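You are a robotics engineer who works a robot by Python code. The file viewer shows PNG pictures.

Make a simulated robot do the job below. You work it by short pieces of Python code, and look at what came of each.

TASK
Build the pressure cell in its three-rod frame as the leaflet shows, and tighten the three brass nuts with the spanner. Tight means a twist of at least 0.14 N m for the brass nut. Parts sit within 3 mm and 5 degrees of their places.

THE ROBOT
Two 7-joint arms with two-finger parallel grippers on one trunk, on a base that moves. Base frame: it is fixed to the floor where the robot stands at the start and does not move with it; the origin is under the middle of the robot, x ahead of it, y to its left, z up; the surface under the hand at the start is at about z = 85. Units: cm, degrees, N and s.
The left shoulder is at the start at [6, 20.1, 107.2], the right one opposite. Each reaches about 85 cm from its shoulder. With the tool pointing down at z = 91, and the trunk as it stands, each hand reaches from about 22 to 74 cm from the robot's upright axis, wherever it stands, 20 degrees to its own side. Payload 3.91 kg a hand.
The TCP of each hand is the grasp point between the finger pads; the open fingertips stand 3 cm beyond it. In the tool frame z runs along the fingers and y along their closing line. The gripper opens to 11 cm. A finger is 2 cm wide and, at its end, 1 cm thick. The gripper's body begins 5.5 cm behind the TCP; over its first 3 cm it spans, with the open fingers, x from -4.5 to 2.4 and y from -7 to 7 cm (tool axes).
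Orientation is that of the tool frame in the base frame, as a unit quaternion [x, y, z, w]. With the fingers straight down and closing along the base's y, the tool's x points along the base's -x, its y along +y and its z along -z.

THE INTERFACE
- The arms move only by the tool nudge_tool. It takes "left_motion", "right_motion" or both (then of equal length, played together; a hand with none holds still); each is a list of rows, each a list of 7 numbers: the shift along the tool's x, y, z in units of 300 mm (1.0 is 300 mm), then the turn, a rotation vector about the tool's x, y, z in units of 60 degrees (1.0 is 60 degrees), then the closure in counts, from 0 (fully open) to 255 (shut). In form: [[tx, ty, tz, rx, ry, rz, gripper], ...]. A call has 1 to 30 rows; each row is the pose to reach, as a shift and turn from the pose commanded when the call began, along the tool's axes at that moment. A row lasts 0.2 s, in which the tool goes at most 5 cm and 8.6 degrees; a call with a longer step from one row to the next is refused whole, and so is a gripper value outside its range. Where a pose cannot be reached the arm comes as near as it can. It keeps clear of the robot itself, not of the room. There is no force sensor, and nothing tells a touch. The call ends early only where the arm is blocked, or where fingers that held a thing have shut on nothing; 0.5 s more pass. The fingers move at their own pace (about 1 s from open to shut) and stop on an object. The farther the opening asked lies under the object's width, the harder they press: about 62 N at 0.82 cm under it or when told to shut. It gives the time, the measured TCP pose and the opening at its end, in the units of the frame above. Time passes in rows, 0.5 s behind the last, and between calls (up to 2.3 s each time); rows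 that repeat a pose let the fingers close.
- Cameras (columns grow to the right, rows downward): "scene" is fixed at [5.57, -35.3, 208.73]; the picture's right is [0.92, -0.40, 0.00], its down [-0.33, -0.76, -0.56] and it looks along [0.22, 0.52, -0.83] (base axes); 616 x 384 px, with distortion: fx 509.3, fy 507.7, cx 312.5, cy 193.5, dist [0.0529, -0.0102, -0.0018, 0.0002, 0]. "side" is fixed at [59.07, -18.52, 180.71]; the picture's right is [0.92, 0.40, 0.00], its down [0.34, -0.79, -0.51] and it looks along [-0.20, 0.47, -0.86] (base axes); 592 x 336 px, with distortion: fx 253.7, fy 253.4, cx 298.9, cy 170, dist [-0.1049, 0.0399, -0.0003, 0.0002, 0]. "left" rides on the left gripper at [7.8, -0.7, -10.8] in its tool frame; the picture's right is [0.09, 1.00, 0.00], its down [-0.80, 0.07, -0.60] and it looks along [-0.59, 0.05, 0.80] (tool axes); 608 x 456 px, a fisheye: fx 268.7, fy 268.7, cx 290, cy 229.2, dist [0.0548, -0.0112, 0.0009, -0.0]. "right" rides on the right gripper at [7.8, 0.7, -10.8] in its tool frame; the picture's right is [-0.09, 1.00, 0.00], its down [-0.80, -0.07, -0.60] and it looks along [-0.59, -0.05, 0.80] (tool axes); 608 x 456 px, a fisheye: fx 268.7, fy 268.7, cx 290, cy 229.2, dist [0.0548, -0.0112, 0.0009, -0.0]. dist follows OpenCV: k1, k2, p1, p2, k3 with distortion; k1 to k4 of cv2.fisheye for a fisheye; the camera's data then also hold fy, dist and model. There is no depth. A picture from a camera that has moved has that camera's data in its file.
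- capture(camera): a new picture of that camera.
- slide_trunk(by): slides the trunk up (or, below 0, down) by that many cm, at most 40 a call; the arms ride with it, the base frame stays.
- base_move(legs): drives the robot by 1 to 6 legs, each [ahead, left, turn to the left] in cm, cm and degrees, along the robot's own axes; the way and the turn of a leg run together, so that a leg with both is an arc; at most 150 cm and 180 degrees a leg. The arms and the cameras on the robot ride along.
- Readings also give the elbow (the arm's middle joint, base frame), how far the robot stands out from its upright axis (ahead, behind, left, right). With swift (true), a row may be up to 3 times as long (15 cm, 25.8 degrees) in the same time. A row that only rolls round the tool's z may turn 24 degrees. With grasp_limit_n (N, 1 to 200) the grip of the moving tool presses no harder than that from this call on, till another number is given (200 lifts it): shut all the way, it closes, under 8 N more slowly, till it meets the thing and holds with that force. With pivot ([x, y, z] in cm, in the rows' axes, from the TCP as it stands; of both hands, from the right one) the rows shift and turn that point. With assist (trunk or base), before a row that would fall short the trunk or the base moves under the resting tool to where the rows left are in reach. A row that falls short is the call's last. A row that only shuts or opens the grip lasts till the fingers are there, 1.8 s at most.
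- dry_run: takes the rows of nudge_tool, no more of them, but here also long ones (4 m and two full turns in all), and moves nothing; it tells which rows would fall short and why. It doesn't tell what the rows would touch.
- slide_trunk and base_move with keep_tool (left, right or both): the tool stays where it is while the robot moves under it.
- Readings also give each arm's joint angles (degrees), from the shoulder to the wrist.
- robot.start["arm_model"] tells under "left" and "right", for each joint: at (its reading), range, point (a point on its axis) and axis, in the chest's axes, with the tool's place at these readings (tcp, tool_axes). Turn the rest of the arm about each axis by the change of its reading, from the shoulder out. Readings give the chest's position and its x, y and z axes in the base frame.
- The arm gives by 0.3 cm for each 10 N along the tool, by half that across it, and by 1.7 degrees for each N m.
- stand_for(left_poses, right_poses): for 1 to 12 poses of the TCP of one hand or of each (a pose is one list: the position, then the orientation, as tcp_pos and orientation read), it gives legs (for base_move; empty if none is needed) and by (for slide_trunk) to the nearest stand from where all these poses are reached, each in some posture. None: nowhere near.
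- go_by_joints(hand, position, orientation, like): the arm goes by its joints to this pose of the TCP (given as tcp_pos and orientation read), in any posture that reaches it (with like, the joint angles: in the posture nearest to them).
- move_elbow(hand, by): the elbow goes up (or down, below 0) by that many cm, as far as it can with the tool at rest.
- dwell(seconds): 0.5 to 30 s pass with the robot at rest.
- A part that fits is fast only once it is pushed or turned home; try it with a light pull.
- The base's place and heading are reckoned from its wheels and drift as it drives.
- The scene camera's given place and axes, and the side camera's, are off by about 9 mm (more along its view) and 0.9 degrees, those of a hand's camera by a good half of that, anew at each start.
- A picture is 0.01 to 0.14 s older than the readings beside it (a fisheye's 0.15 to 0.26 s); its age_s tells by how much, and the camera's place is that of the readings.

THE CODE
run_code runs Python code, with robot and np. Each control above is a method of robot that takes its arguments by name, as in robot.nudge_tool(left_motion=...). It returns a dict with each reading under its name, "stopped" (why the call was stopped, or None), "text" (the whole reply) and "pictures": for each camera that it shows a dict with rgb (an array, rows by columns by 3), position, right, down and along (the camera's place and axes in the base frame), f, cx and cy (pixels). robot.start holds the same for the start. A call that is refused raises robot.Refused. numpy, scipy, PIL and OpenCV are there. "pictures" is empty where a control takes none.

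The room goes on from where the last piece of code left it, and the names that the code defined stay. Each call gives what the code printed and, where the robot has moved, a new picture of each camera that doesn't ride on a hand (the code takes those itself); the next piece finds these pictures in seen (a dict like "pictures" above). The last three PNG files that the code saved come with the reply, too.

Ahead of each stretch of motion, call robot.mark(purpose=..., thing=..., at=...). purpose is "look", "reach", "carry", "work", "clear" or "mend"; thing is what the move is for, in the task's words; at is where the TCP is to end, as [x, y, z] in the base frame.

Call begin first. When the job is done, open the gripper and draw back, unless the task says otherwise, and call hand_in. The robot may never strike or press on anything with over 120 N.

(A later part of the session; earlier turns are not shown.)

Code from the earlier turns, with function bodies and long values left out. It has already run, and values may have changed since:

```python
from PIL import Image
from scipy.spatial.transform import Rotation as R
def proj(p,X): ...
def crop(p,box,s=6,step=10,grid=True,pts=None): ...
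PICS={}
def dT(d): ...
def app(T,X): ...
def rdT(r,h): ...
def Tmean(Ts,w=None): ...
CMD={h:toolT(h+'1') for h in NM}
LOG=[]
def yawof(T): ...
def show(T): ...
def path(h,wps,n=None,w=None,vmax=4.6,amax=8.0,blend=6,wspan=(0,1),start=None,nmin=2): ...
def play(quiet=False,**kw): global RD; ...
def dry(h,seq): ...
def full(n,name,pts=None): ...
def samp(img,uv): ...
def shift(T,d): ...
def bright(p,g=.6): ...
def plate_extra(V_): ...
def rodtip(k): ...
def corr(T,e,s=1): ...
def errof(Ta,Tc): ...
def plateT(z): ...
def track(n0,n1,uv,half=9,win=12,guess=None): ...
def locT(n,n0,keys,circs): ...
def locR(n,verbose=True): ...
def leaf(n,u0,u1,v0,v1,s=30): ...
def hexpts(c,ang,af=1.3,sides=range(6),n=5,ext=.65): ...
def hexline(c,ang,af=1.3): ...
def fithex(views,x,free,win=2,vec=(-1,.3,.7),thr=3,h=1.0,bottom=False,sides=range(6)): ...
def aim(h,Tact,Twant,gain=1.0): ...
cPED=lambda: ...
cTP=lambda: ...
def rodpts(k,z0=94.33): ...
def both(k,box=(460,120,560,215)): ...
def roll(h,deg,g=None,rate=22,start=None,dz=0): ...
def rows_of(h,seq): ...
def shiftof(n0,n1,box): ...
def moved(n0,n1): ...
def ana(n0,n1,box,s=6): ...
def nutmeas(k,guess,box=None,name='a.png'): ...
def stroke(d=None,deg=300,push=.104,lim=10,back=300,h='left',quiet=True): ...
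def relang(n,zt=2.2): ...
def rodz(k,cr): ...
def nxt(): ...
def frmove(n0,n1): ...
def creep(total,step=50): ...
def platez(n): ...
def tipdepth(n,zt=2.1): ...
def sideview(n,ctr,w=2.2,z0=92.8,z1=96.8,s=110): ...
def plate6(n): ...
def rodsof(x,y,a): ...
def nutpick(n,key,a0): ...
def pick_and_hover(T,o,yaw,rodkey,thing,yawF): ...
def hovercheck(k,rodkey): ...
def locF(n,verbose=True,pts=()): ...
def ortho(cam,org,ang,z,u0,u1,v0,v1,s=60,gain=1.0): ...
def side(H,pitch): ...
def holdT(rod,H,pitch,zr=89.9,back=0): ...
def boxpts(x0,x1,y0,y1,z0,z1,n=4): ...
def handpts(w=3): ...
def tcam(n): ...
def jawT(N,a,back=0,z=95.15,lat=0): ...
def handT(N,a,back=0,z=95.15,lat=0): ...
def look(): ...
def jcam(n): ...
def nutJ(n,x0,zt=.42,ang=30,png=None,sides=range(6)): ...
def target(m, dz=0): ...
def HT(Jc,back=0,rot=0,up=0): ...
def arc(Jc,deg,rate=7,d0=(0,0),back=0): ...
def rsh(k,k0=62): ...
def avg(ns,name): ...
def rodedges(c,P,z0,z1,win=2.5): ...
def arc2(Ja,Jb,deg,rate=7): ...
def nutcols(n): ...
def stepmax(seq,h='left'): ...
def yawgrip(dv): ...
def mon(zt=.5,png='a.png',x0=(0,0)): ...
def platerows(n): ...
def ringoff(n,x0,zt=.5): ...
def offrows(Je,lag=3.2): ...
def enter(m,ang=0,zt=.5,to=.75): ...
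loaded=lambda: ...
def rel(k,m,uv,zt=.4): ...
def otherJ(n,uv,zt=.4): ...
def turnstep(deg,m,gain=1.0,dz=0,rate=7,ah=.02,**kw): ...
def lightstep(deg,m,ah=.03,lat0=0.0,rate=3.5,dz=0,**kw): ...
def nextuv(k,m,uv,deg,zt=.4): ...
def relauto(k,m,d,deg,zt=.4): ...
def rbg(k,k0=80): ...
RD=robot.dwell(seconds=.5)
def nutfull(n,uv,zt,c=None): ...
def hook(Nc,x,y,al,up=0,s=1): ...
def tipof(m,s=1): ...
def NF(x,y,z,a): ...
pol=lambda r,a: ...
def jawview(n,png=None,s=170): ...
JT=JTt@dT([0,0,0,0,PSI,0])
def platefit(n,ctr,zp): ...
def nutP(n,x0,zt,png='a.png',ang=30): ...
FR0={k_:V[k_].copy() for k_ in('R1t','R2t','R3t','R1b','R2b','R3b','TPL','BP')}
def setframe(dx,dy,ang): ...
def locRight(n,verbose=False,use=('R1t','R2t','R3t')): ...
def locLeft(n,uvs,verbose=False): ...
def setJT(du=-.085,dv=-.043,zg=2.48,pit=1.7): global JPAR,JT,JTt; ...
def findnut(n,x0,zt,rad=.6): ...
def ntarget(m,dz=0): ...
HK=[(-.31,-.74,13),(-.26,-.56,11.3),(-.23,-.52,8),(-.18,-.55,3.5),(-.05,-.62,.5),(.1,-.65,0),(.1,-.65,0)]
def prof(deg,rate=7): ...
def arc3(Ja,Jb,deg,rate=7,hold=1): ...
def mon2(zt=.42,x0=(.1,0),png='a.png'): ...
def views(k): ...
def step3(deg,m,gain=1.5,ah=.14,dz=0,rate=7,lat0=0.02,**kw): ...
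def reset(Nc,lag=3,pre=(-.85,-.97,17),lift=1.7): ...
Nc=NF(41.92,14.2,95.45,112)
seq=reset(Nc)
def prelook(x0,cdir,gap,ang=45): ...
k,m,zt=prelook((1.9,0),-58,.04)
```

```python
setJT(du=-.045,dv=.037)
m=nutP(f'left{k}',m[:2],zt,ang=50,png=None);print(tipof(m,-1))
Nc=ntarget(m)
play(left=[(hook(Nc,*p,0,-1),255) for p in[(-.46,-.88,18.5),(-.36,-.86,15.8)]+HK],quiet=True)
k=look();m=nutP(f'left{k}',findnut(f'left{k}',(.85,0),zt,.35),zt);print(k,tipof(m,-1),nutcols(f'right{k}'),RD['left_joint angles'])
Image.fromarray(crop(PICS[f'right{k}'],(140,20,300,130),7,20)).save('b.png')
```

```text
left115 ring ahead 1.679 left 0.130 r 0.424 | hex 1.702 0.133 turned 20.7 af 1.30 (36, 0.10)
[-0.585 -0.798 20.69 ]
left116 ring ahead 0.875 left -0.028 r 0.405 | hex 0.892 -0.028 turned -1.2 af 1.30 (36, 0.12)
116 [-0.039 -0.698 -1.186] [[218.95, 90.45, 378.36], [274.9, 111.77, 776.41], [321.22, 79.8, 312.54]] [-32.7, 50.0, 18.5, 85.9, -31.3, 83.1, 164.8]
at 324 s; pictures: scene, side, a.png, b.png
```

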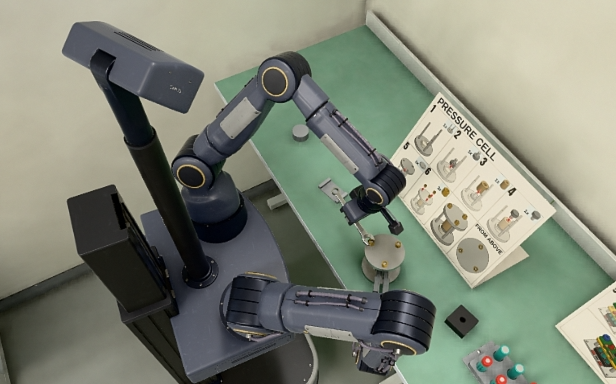

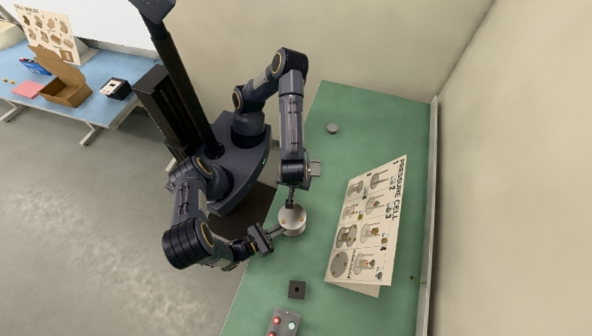

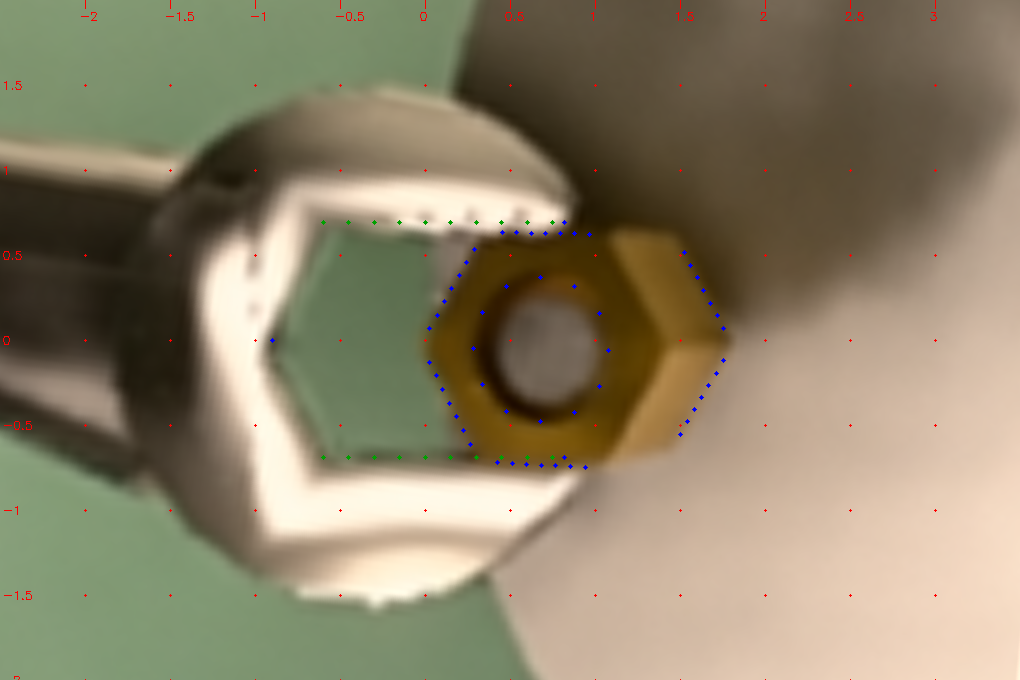

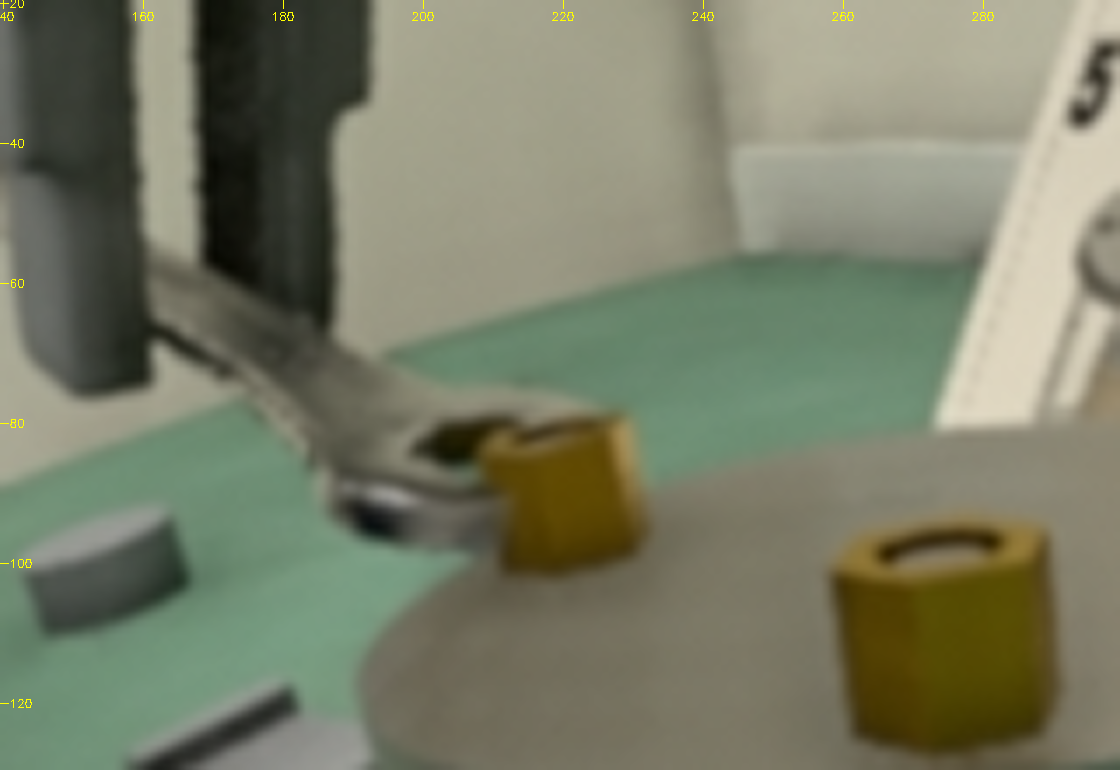

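```python
prev=None
for i,(cm,r) in enumerate(LOG):
    if r['time_s']>232: break
    for h in('left',):
        p=np.array(r[h+'_tcp_pos']);dd={k_:np.linalg.norm(p[:2]-FR0[k_][:2]) for k_ in('R1t','R2t','R3t')};kk=min(dd,key=dd.get)
        if dd[kk]<.9 and 97<p[2]<102: print(i,r['time_s'],kk,'z cmd %.2f'%cm[h][2,3],'rd',p[2],'yaw %.1f'%yawof(cm[h]),'j7',r[h+'_joint angles'][6],'w',r[h+'_width'])
```

```text
24 66.0 R1t z cmd 99.31 rd 99.01 yaw 95.1 j7 156.5 w 1.25
25 67.4 R1t z cmd 98.66 rd 98.43 yaw 95.1 j7 156.5 w 1.25
26 71.7 R1t z cmd 98.66 rd 98.35 yaw 143.1 j7 -140.0 w 1.25
27 76.0 R1t z cmd 98.66 rd 98.58 yaw 83.1 j7 146.0 w 2.46
28 80.9 R1t z cmd 98.24 rd 98.18 yaw 143.1 j7 -139.6 w 1.28
29 84.7 R1t z cmd 98.24 rd 97.91 yaw 83.1 j7 146.5 w 2.36
30 89.1 R1t z cmd 98.23 rd 97.88 yaw 143.1 j7 -139.2 w 1.25
31 92.8 R1t z cmd 98.23 rd 98.12 yaw 83.1 j7 146.3 w 2.45
32 96.1 R1t z cmd 98.13 rd 97.82 yaw 143.1 j7 -139.2 w 1.27
33 100.0 R1t z cmd 98.13 rd 97.95 yaw 83.1 j7 146.4 w 2.44
34 102.0 R1t z cmd 97.98 rd 97.66 yaw -16.9 j7 52.7 w 1.24
35 103.4 R1t z cmd 97.98 rd 97.65 yaw -66.9 j7 5.0 w 1.28
36 104.5 R1t z cmd 97.98 rd 97.63 yaw -116.9 j7 -42.2 w 1.28
37 105.6 R1t z cmd 97.98 rd 97.62 yaw -166.9 j7 -90.6 w 1.28
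38 106.7 R1t z cmd 97.98 rd 97.61 yaw 143.1 j7 -139.4 w 1.28
39 110.6 R1t z cmd 97.98 rd 97.78 yaw 83.1 j7 146.7 w 2.38
40 112.7 R1t z cmd 97.95 rd 97.54 yaw 48.1 j7 113.7 w 1.28
41 113.5 R1t z cmd 97.95 rd 97.54 yaw 13.1 j7 81.7 w 1.28
42 114.7 R1t z cmd 97.95 rd 97.53 yaw -21.9 j7 47.9 w 1.28
43 116.1 R1t z cmd 97.95 rd 97.52 yaw -56.9 j7 14.8 w 1.28
44 117.1 R1t z cmd 97.95 rd 97.52 yaw -91.9 j7 -18.5 w 1.28
45 118.1 R1t z cmd 97.95 rd 97.51 yaw -133.9 j7 -58.7 w 1.28
46 118.9 R1t z cmd 97.95 rd 97.51 yaw -175.9 j7 -99.6 w 1.28
47 119.8 R1t z cmd 97.95 rd 97.68 yaw 143.1 j7 -139.4 w 1.28
48 123.6 R1t z cmd 97.95 rd 97.81 yaw 83.1 j7 146.9 w 2.38
49 125.6 R1t z cmd 97.98 rd 97.79 yaw 48.1 j7 114.4 w 1.26
50 126.8 R1t z cmd 97.98 rd 97.85 yaw 48.1 j7 114.3 w 3.08
53 139.7 R2t z cmd 99.41 rd 99.36 yaw 98.4 j7 163.7 w 1.25
54 141.2 R2t z cmd 98.01 rd 98.03 yaw 98.4 j7 164.9 w 1.25
55 145.2 R2t z cmd 97.91 rd 97.97 yaw 142.4 j7 -130.6 w 1.25
56 149.4 R2t z cmd 97.91 rd 97.74 yaw 82.4 j7 150.7 w 2.44
57 153.0 R2t z cmd 98.11 rd 97.97 yaw 142.4 j7 -131.2 w 1.29
58 156.7 R2t z cmd 98.11 rd 97.92 yaw 82.4 j7 150.7 w 2.39
59 160.1 R2t z cmd 98.00 rd 97.77 yaw 142.4 j7 -131.2 w 1.26
60 164.2 R2t z cmd 98.00 rd 97.82 yaw 82.4 j7 151.4 w 2.38
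61 167.5 R2t z cmd 97.90 rd 97.68 yaw 142.4 j7 -130.8 w 1.27
62 171.1 R2t z cmd 97.90 rd 97.73 yaw 22.4 j7 97.1 w 2.45
63 174.5 R2t z cmd 97.90 rd 97.77 yaw -157.6 j7 -72.6 w 1.27
64 175.6 R2t z cmd 97.90 rd 97.69 yaw -157.6 j7 -72.4 w 3.05
67 190.2 R3t z cmd 99.41 rd 99.37 yaw 96.4 j7 159.3 w 1.24
68 191.1 R3t z cmd 99.01 rd 98.96 yaw 96.4 j7 158.9 w 1.24
69 192.7 R3t z cmd 98.04 rd 98.2 yaw 96.4 j7 158.8 w 1.25
70 196.5 R3t z cmd 98.01 rd 98.05 yaw 142.4 j7 -144.7 w 1.26
71 200.4 R3t z cmd 98.01 rd 97.77 yaw 82.4 j7 146.1 w 2.45
72 203.7 R3t z cmd 98.08 rd 97.96 yaw 142.4 j7 -144.4 w 1.26
73 207.4 R3t z cmd 98.08 rd 97.84 yaw 82.4 j7 145.9 w 2.36
74 210.7 R3t z cmd 97.97 rd 97.82 yaw 142.4 j7 -144.6 w 1.27
75 214.7 R3t z cmd 97.97 rd 97.93 yaw 82.4 j7 146.7 w 2.38
76 218.1 R3t z cmd 97.87 rd 97.69 yaw 142.4 j7 -144.1 w 1.45
77 221.9 R3t z cmd 97.87 rd 97.73 yaw 82.4 j7 146.7 w 2.43
at 324 s; pictures: none, as the robot has not moved
```

```python
Jc=ntarget((m[0]-.2,m[1],-.5));print(show(Jc))
robot.mark(purpose='work',thing='turn down and tighten the second brass nut with the spanner',at=HT(Jc,0,180)[:3,3].round(1).tolist())
Jb=Jc@dT([0,-.12,0,0,0,0])
play(left=[(HT(Jc,b),255) for b in(.42,.1)]+arc3(Jc,Jb,50),quiet=True)
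k,m,nc=mon2(zt=.38,x0=(.15,0))
if abs(m[1])<.12 and abs(nc[2][0]-321.25)<.8:
    step3(50,m,gain=2,lat0=0.02,ah=.22)
    k,m,nc=mon2(zt=.38,x0=(.15,0))
views(k)
```

```text
[41.94, 14.5, 95.44, 115.08, -0.45, -0.15]
left117 ring ahead -0.463 left -0.366 r 0.567 | hex -0.405 -0.366 turned 29.6 af 1.25 (16, 0.11)
117 a 65.1 rd-cmd [ 0.07 -0.39 -0.1   2.68  2.09  0.33] pivot [41.91 15.13] w 1.39 0.74 nuts [[236.58, 84.38], [274.77, 112.1], [337.47, 81.27]] R [-0.45 -0.29 -0.02 -0.29] bg [[-0.41, 0.42], [-1.38, 0.61]]
at 326 s; pictures: scene, side, a.png, b.png, c.png
```

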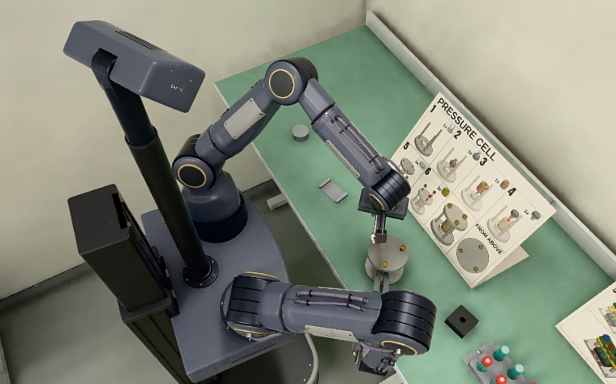

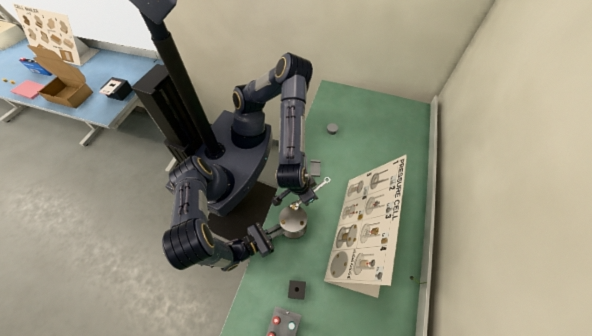

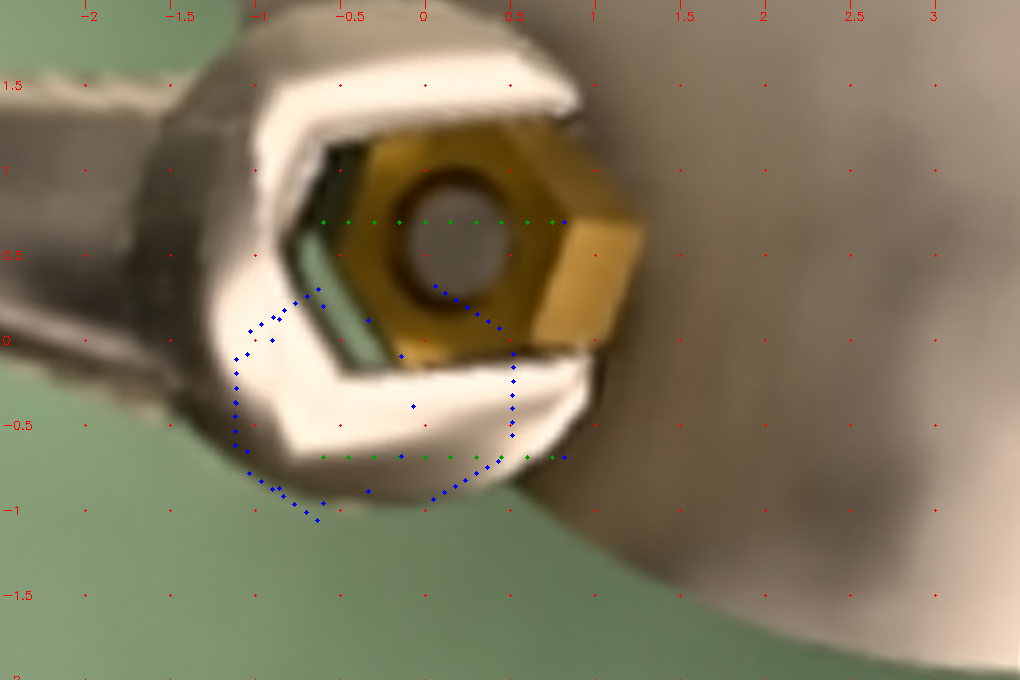

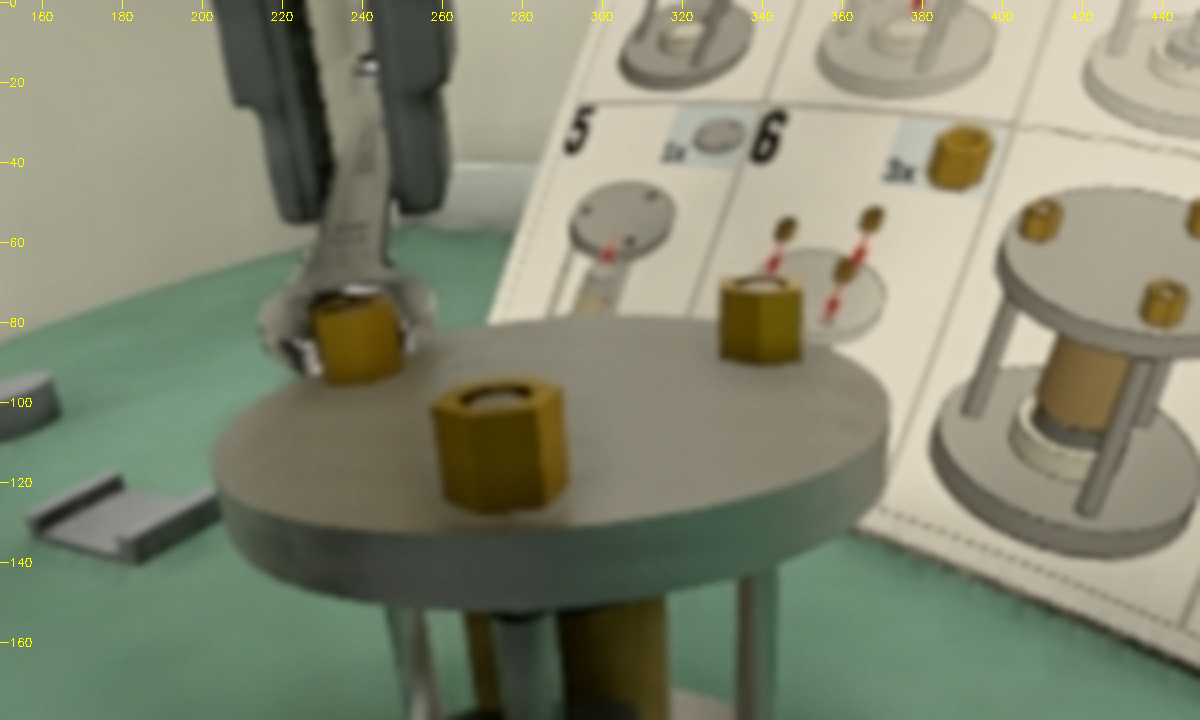

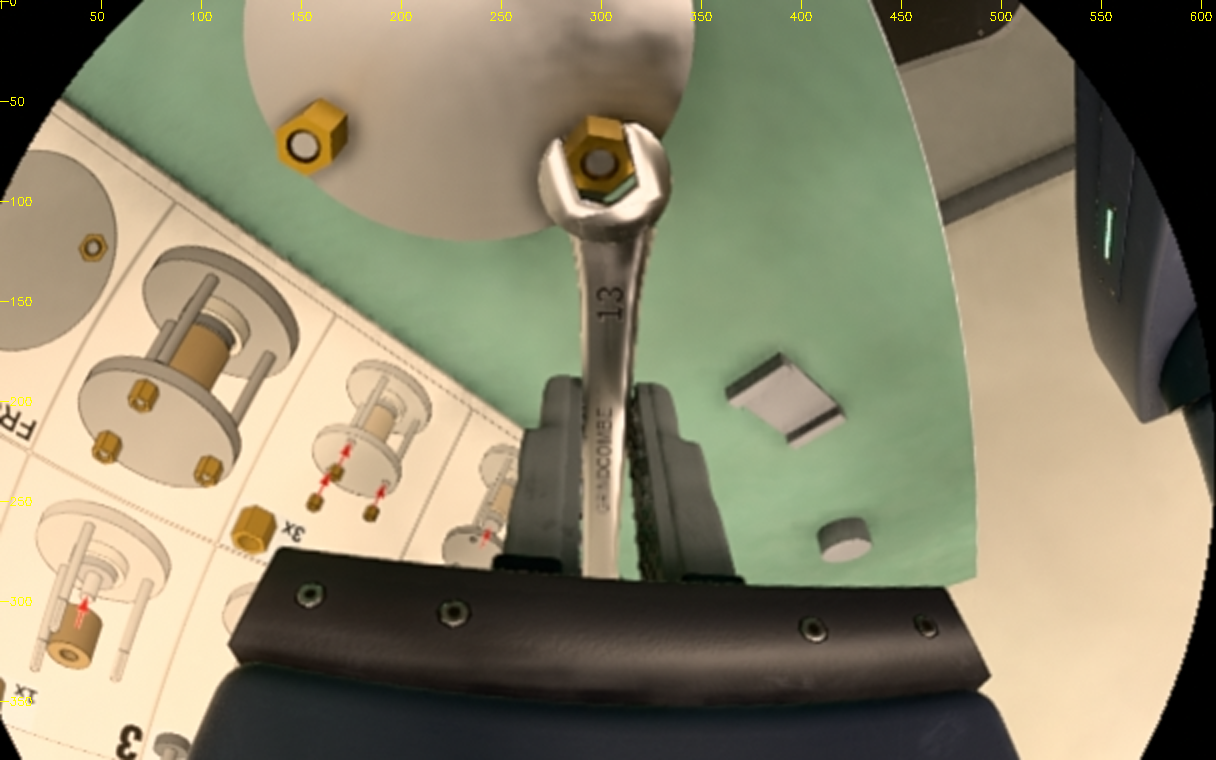

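```python
n=f'left{k}'
m=nutP(n,findnut(n,(.4,.6),.38,.3),.38,ang=40)
r3=nutfull(n,(152,72),.33);dd=r3['p']-m[:2];Trd=rdT(RD,'left')@JT
print(r3,'dir 2->3 in reading frame',yawof(Trd)+180+np.degrees(np.arctan2(dd[1],dd[0]))-360,np.hypot(*dd))
print('nut2 by readings now',show(Trd@dT([m[0],-m[1],0,0,0,-m[2]])))
for j,mm in((116,(.875,-.028,-1.2)),(115,(1.679,.13,20.7))):
    p=PICS[f'left{j}'];D=dT([mm[0],-mm[1],0,0,0,-mm[2]]);print(j,'rd',show(p['Trd']@JT@D),'cmd',show(p['Tcmd']@JT@D))
print(show(CMD['left']@JT))
full(f'right{k}','b.png',pts=[])
```

```text
left117 ring ahead 0.330 left 0.578 r 0.415 | hex 0.325 0.551 turned 6.0 af 1.39 (39, 0.28)
{'p': array([2.495, 6.742]), 'r': np.float64(0.412), 'ri': np.float64(0.303), 'dep': np.float64(0.03), 'tan': 0.61, 'n': np.float64(7.4), 'res': 0.12} dir 2->3 in reading frame -41.58057108795498 6.5330729140128225
nut2 by readings now [42.9, 13.5, 95.19, 73.82, 1.64, 0.21]
116 rd [41.42, 13.65, 95.18, 113.78, 0.04, 0.16] cmd [42.03, 14.32, 95.44, 114.38, -0.45, -0.15]
115 rd [41.33, 13.8, 95.21, 114.93, -0.19, 0.21] cmd [42.01, 14.46, 95.44, 115.59, -0.48, -0.15]
[42.05, 14.55, 95.44, 65.08, -0.45, -0.15]
at 326 s; pictures: a.png, b.png
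```

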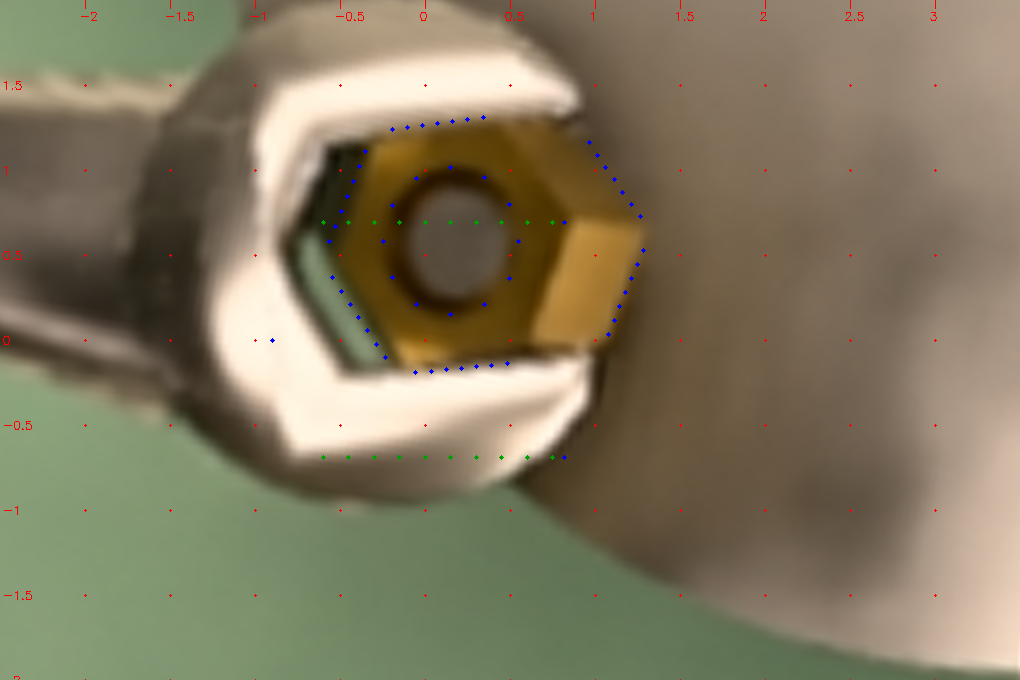

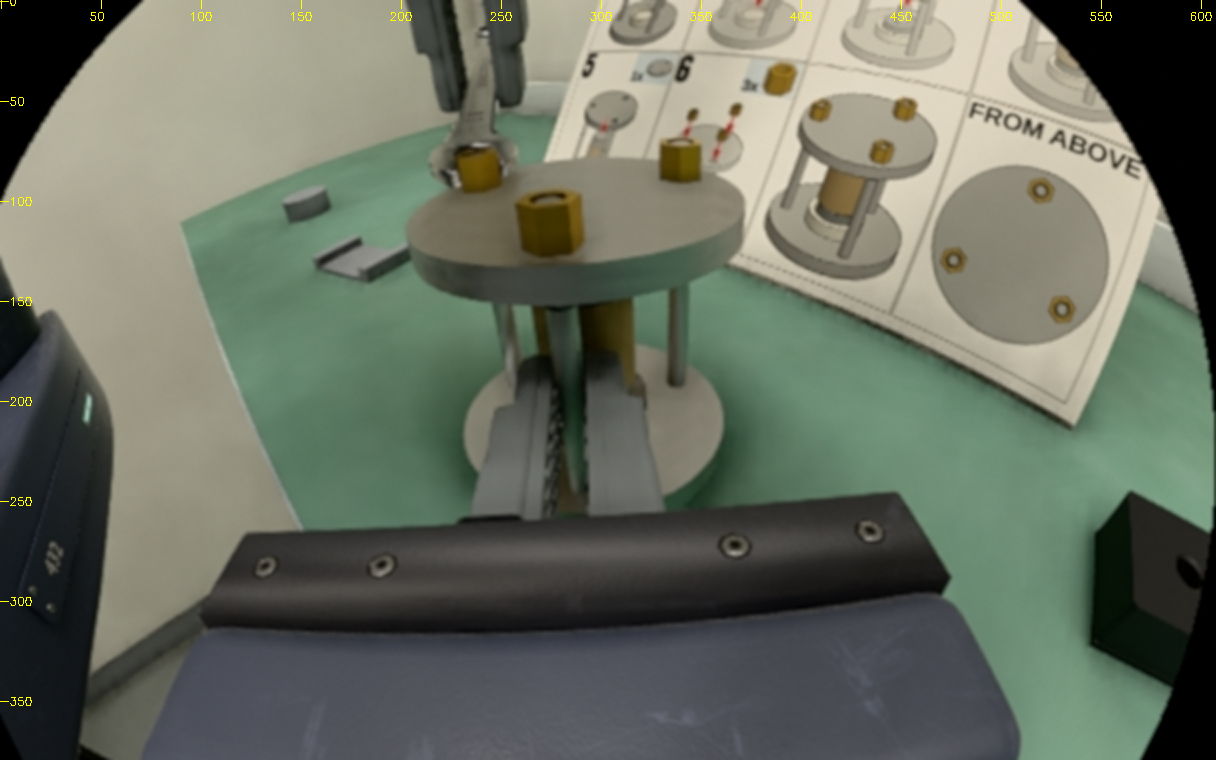

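```python
Ja=CMD['left']@JT;Jb=NF(43.4,14.2,95.44,76.3)@dT([-.33,0,0,0,0,0])
def about(T,P,deg):
    M=np.eye(4);M[:3,:3]=R.from_euler('z',deg,degrees=True).as_matrix();M[:2,3]=P-M[:2,:2]@P;return M@T
R1c=np.array([42.14,7.78])
seq=[(HT(Tmean([Ja,Jb],[1-u+1e-9,u])),255) for u in(.2,.55,.85,1)]+[(HT(about(Jb,R1c,a)),255) for a in(3,7,11,14,15.5,16,16)]
print(stepmax(seq))
robot.mark(purpose='mend',thing='ease the spanner and turn the frame back to its place',at=seq[-1][0][:3,3].round(1).tolist())
play(left=seq,quiet=True)
k,m,nc=mon2(zt=.38,x0=(.3,-.1));views(k)
```

```text
[0.88 4.  ]
left118 ring ahead 0.232 left 0.062 r 0.414 | hex 0.296 0.040 turned -1.2 af 1.38 (38, 0.22)
118 a 92.3 rd-cmd [-0.32 -0.5  -0.14  0.09  0.98 -0.31] pivot [41.64 14.4 ] w 1.27 0.75 nuts [[218.95, 90.97], [274.91, 111.85], [319.27, 79.91]] R [-0.22 -0.24 -0.14  0.03] bg [[1.5, 3.15], [-0.74, 0.91]]
at 329 s; pictures: scene, side, a.png, b.png, c.png
```

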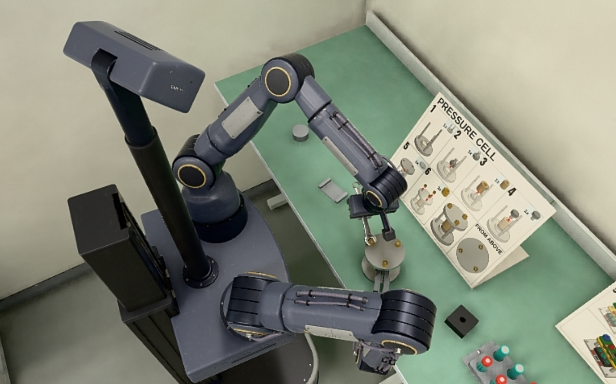

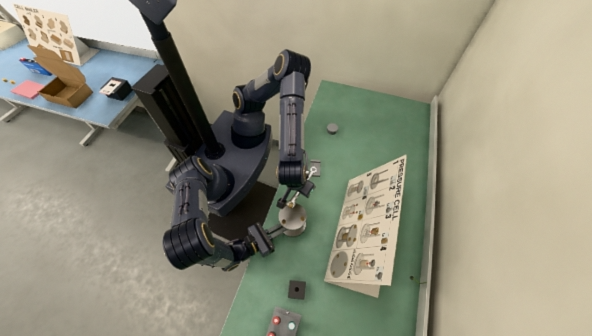

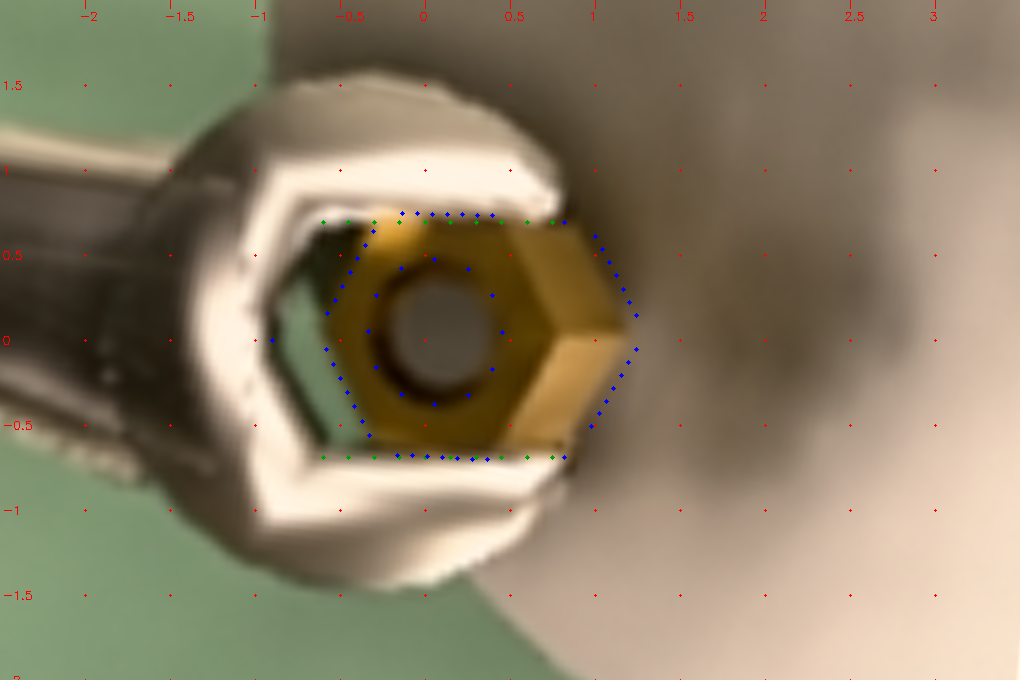

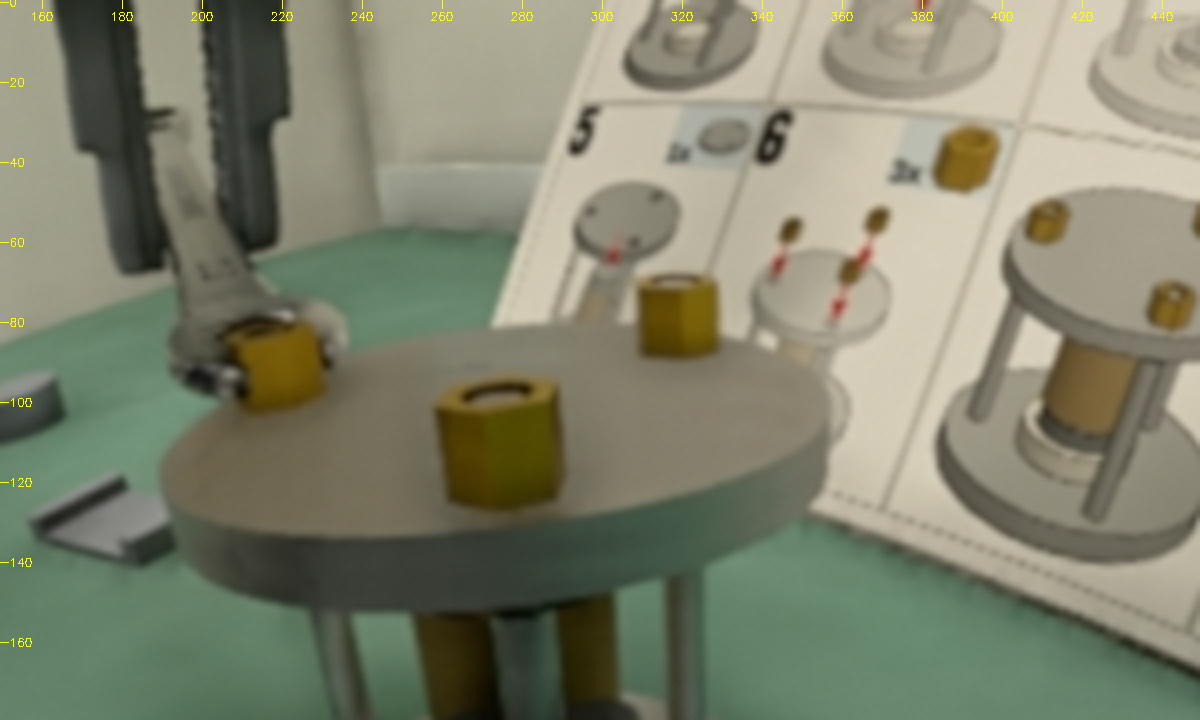

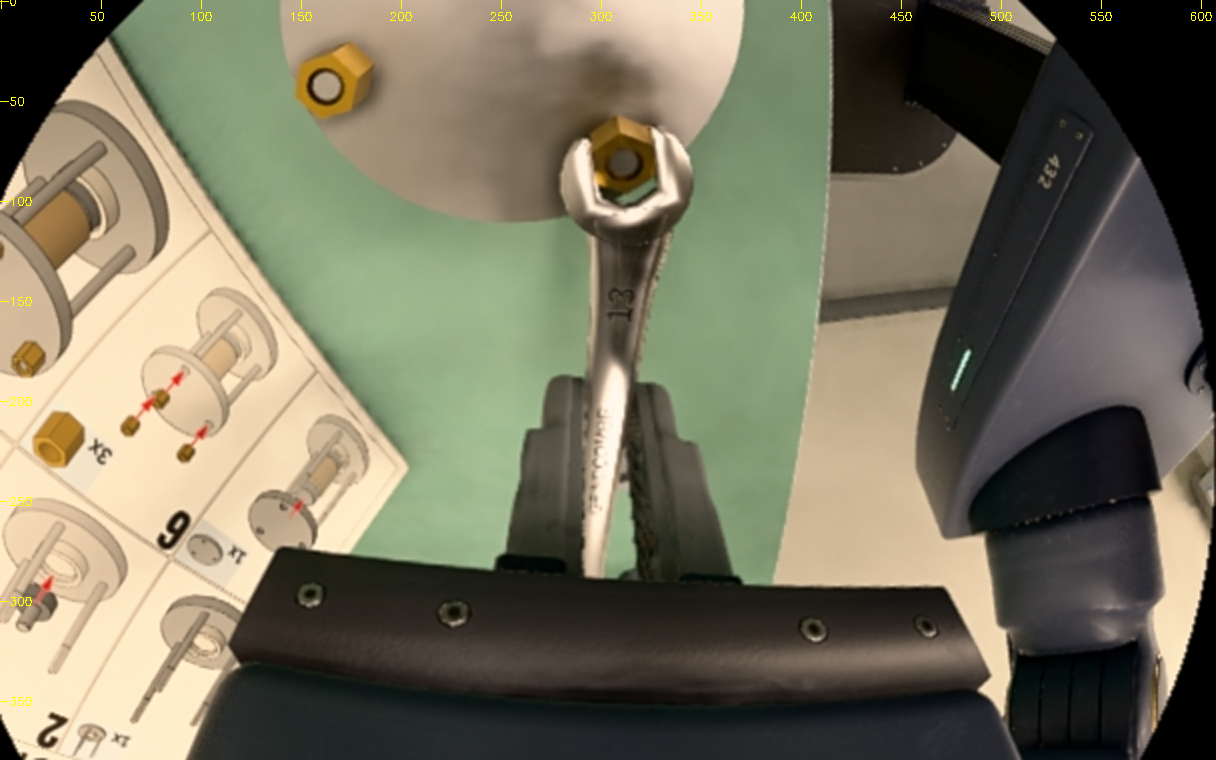

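```python
n=f'left{k}';r3=nutfull(n,(163,43),.33);dd=r3['p']-m[:2];Trd=rdT(RD,'left')@JT;dj=np.degrees(np.arctan2(dd[1],dd[0]));d23=yawof(Trd)+180+dj-360
print(r3,'dir in jaw',dj,'reading frame',d23)
def cornerang(n,m,zt=.38):
    # angle of the vertical edges seen between the side faces, from the top-face outline
    c=jcam(n);best=[]
    for a in np.arange(-15,15.1,.5):
        s=0
        for X,nn in hexpts([m[0],m[1],zt],30+a,1.3,[0,5],n=9,ext=.9):
            A=samp(c['rgb'],proj(c,X+.04*nn)[None])[0];B=samp(c['rgb'],proj(c,X-.04*nn)[None])[0];s+=np.linalg.norm((A-B).mean(0))
        t=np.radians(a);P=np.array([m[0]+.75*np.cos(t),m[1]+.75*np.sin(t),zt])-np.linspace(.2,1,9)[:,None]*[0,0,1]
        A=samp(c['rgb'],proj(c,P+[0,.04,0])[None])[0];B=samp(c['rgb'],proj(c,P-[0,.04,0])[None])[0];s+=np.linalg.norm((A-B).mean(0));best.append((s,a))
    return max(best)[1]
print('nut 2 against frame: loaded',70.65-cornerang('left117',(.33,.578)),'now',dj-cornerang(n,m),cornerang(n,m))
N2r=(Trd@dT([m[0],-m[1],0,0,0,0]))[:2,3];P1=N2r+pol(6.55,d23-60)+[.56,.6];print(N2r,P1)
a1=(d23-120+38.5+30+.4)%60;print(a1)
Je=shift(CMD['left']@JT,[.2,0,0])
off=[(HT(Je,b,r_,u),255) for b,r_,u in((.1,0,0),(.6,0,0),(1.3,0,.15),(1.6,1,.9))]
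Nc=NF(*P1,95.45,a1);pre=(-1.0,-.97,18)
wp=[HT(Je,1.2,5,1.9),hook(Nc,-1.7,-.97,pre[2]+13,1.6,1),hook(Nc,-1.55,-.97,pre[2]+6,.4,1),hook(Nc,pre[0]-.25,pre[1],pre[2]+2,.05,1)]
seq=off+path('left',wp,start=off[-1][0],amax=7,vmax=2.0,blend=1)+[(hook(Nc,*pre,0,1),255)]*2
print(len(seq),stepmax(seq))
for T,g in seq: print(show(T@JT),app(T,np.array([[7.7,-.5,2.5],[1,-1.6,3]])).round(1).tolist())
dry('left',seq)
```

```text
{'p': array([3.561, 5.677]), 'r': np.float64(0.412), 'ri': np.float64(0.304), 'dep': np.float64(0.038), 'tan': 0.48, 'n': np.float64(55.2), 'res': 0.14} dir in jaw 59.338960679309544 reading frame -28.274309632880147
nut 2 against frame: loaded 62.150000000000006 now 61.838960679309544 -2.5
[41.40460885 13.87251782] [42.16185834  7.92548852]
40.62569036711986
14 [1.9  5.78]
[41.76, 14.73, 95.44, 92.3, -0.39, -0.27] [[41.8, 14.0, 95.0], [44.4, 20.1, 96.4]]
[41.74, 15.23, 95.44, 92.3, -0.39, -0.27] [[41.7, 14.5, 95.0], [44.3, 20.6, 96.4]]
[41.72, 15.93, 95.58, 92.3, -0.39, -0.27] [[41.7, 15.2, 95.1], [44.3, 21.3, 96.5]]
[41.74, 16.23, 96.33, 91.3, -0.39, -0.27] [[41.7, 15.5, 95.9], [44.4, 21.6, 97.3]]
[41.78, 16.07, 96.72, 89.75, -0.39, -0.27] [[41.7, 15.3, 96.2], [44.6, 21.3, 97.7]]
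[42.01, 15.29, 97.3, 85.81, -0.4, -0.26] [[41.9, 14.5, 96.8], [45.2, 20.3, 98.2]]
[42.51, 13.79, 97.22, 81.56, -0.42, -0.23] [[42.4, 13.1, 96.7], [46.1, 18.6, 98.2]]
[43.02, 12.31, 97.14, 77.32, -0.43, -0.19] [[42.8, 11.6, 96.7], [46.9, 16.8, 98.1]]
[43.54, 10.88, 97.04, 73.04, -0.45, -0.16] [[43.3, 10.2, 96.6], [47.8, 15.1, 98.0]]
[43.69, 10.23, 96.28, 67.27, -0.45, -0.15] [[43.4, 9.6, 95.8], [48.3, 14.0, 97.2]]
[43.56, 9.99, 95.63, 62.29, -0.45, -0.15] [[43.2, 9.4, 95.2], [48.5, 13.4, 96.6]]
[43.48, 9.89, 95.48, 60.63, -0.45, -0.15] [[43.1, 9.3, 95.0], [48.5, 13.1, 96.4]]
[43.3, 9.69, 95.44, 58.63, -0.45, -0.15] [[42.9, 9.1, 95.0], [48.4, 12.7, 96.4]]
[43.3, 9.69, 95.44, 58.63, -0.45, -0.15] [[42.9, 9.1, 95.0], [48.4, 12.7, 96.4]]
every row is in reach
at 329 s; pictures: scene, side
```

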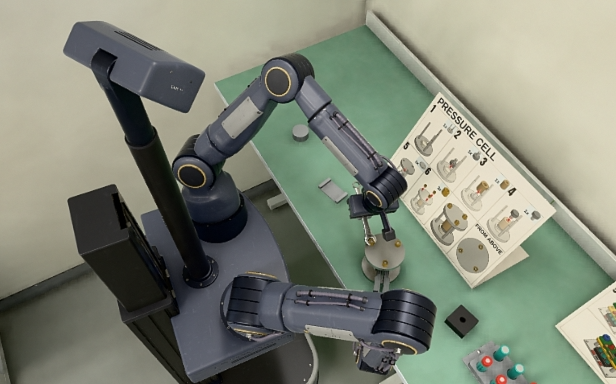

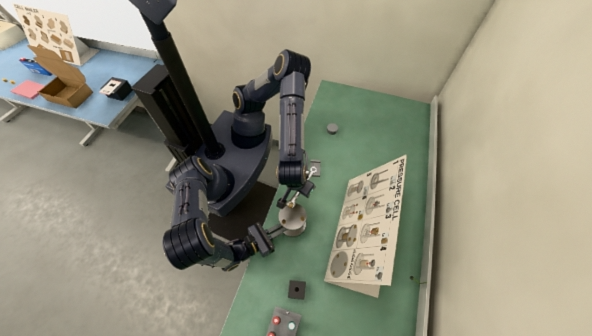

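```python
off=[(HT(Je,b,r_,u),255) for b,r_,u in((.05,1.3,0),(.55,2,0),(1.3,2,.15),(1.7,3,1.0))]
wp=[HT(Je,1.6,6,2.0),hook(Nc,-1.7,-.97,pre[2]+13,1.6,1),hook(Nc,-1.55,-.97,pre[2]+6,.4,1),hook(Nc,pre[0]-.25,pre[1],pre[2]+2,.05,1)]
seq=off+path('left',wp,start=off[-1][0],amax=7,vmax=2.0,blend=1)+[(hook(Nc,*pre,0,1),255)]*2
robot.mark(purpose='carry',thing='spanner, to the first brass nut',at=seq[-1][0][:3,3].round(1).tolist())
play(left=seq)
k,m,zt=prelook((2.0,-.05),62,.0,ang=12);print(tipof(m,1));views(k)
```

```text
left cmd [47.56, 13.75, 99.65, 42.49, 9.24, 14.85] rd [47.02, 13.04, 99.4, 42.42, 9.6, 15.11] d [-0.54 -0.71 -0.25] w 1.27 q [-35.1, 60.5, 25.1, 71.4, -50.6, 83.6, 115.4]
t 331.9 stopped None chest [2.94, 25.69, 107.13]
119 (array([-1.822, -0.013, -0.902,  5.02 ]), 107, np.float64(0.16))
left119 ring ahead 2.023 left 0.212 r 0.427 | hex 2.026 0.210 turned -11.4 af 1.30 (44, 0.09)
[ -1.241  -0.216 -11.444] [[218.38, 91.89, 388.16], [274.75, 111.09, 856.87], [318.63, 79.99, 314.64]] [[1.16, 2.47], [-1.32, 1.0]]
[-0.975 -1.097 11.444]
at 332 s; pictures: scene, side, a.png, b.png, c.png
```

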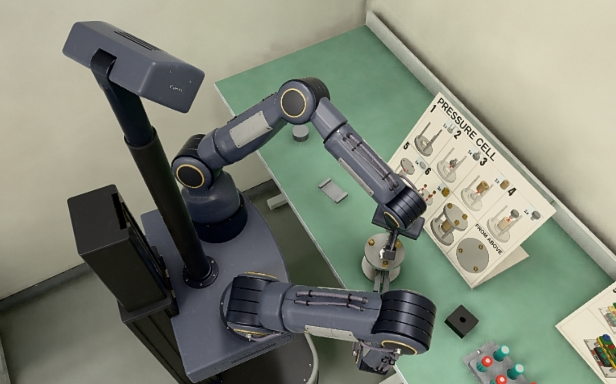

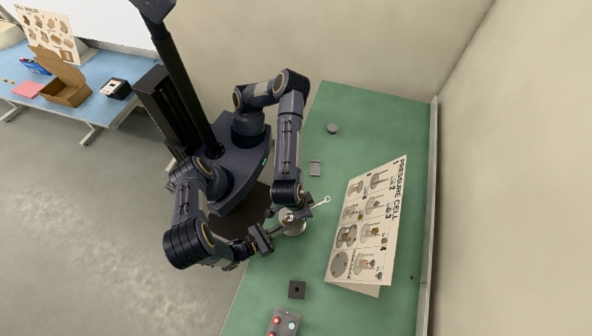

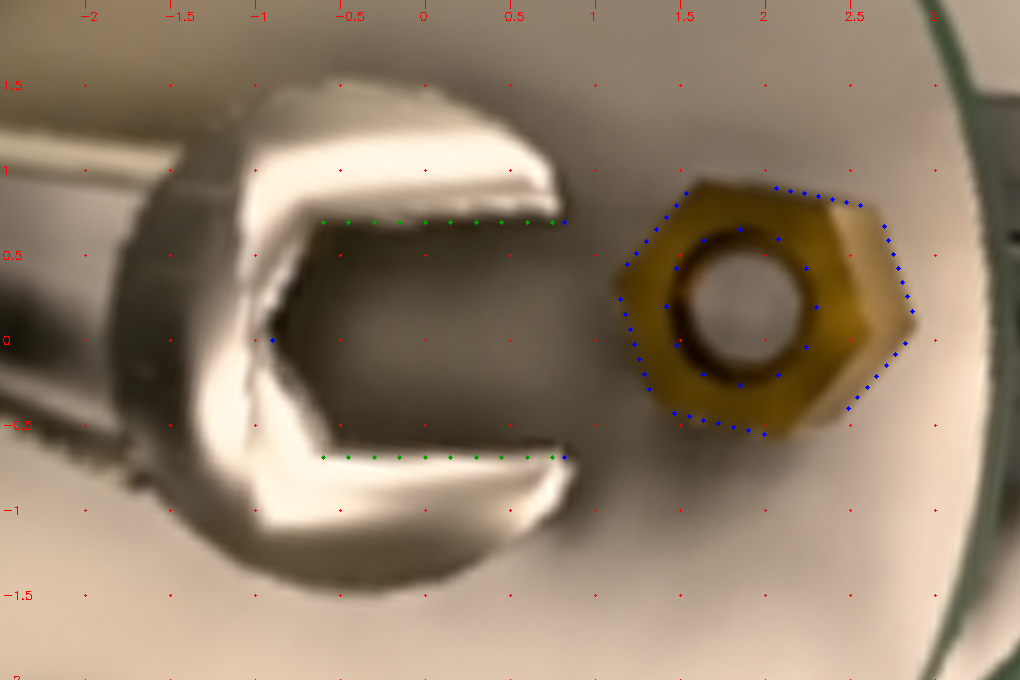

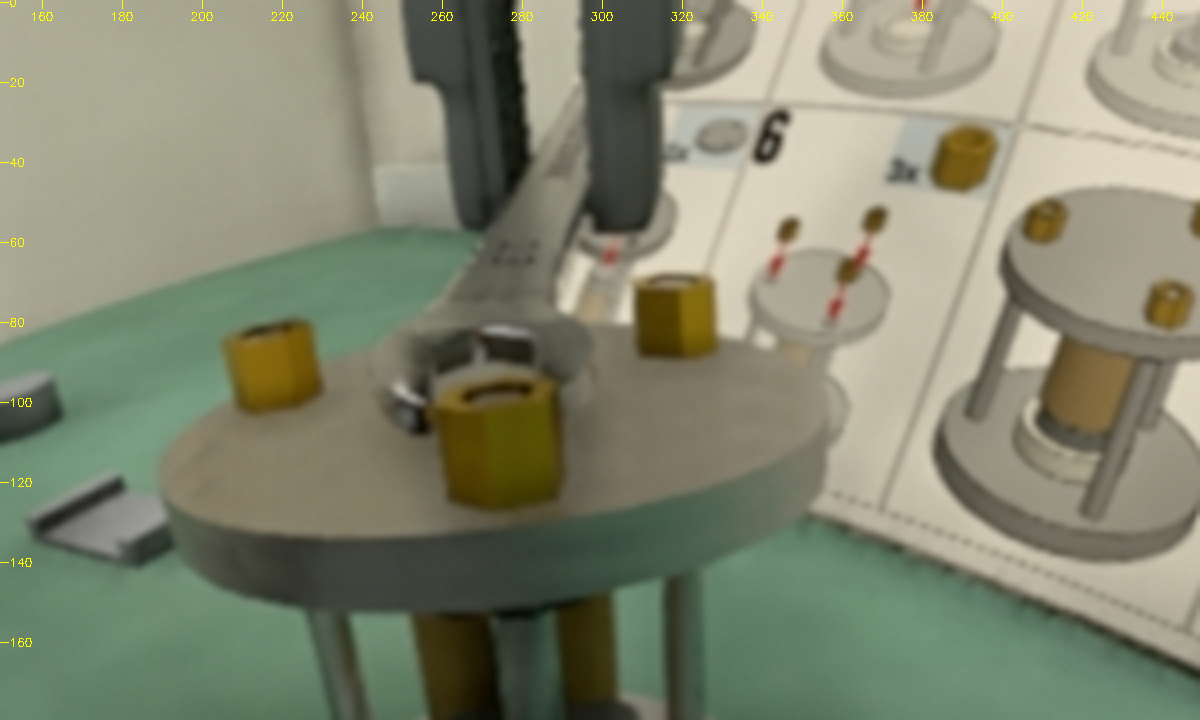

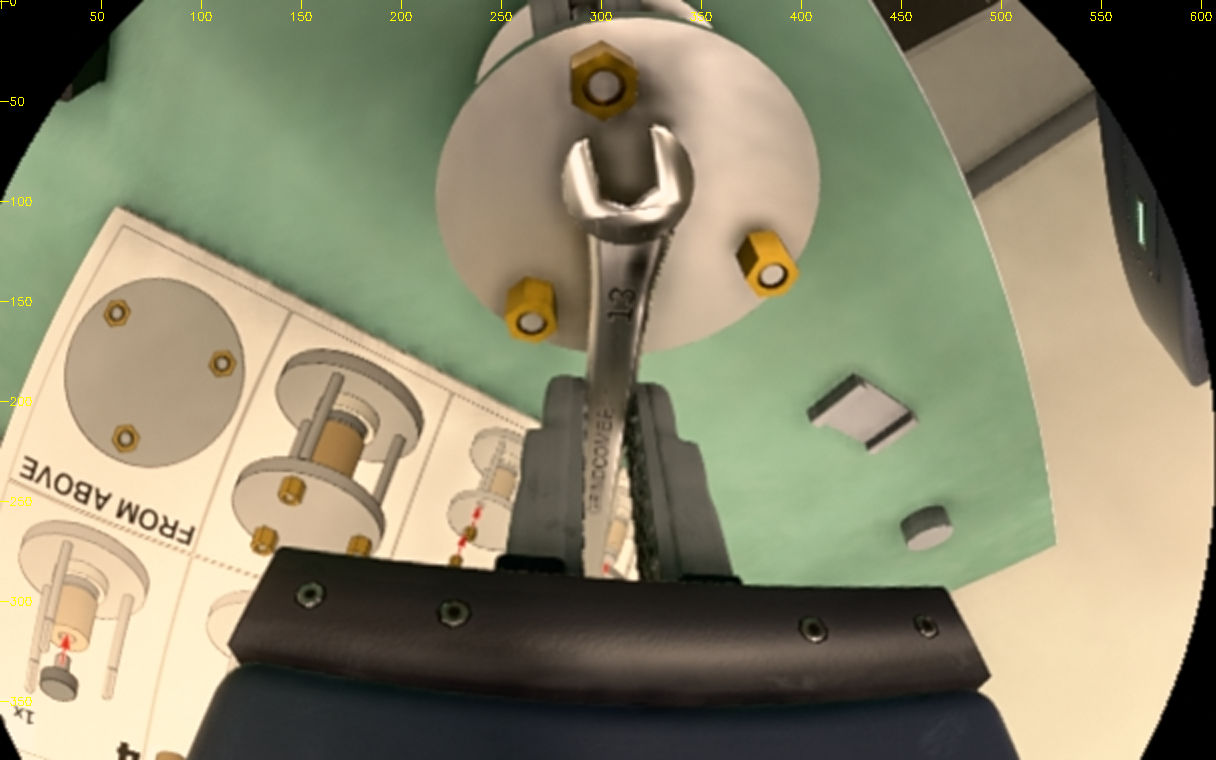

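```python
setJT(du=-.075,dv=.07)
m=nutP(f'left{k}',m[:2],zt,ang=18,png=None);print(tipof(m,1))
Nc=ntarget(m,dz=.1)
robot.mark(purpose='work',thing='spanner onto the first brass nut',at=HT(Nc)[:3,3].round(1).tolist())
play(left=[(hook(Nc,x,y,a,u,1),255) for x,y,a,u in((-.8,-1.0,11.7,.07),(-.55,-.9,11.7,.02),(-.43,-.85,11.6,0),(-.43,-.85,11.6,0))],quiet=True)
k,m,zt=prelook((1.45,0.05),62,.0,ang=18);print(tipof(m,1))
Image.fromarray(crop(PICS[f'right{k}'],(210,40,350,150),8,20)).save('b.png')
```

```text
left119 ring ahead 2.046 left 0.162 r 0.426 | hex 2.050 0.161 turned -11.4 af 1.30 (44, 0.09)
[-1.008 -1.052 11.383]
120 (array([-2.318, -0.132, -0.823,  5.02 ]), 107, np.float64(0.15))
left120 ring ahead 1.524 left 0.077 r 0.423 | hex 1.536 0.068 turned -12.4 af 1.31 (43, 0.25)
[ -0.785  -0.434 -12.436] [[218.37, 91.92, 388.03], [274.54, 109.6, 944.85], [316.95, 80.38, 329.45]] [[1.16, 2.49], [-1.31, 1.0]]
[-0.497 -0.875 12.436]
at 333 s; pictures: scene, side, a.png, b.png
```

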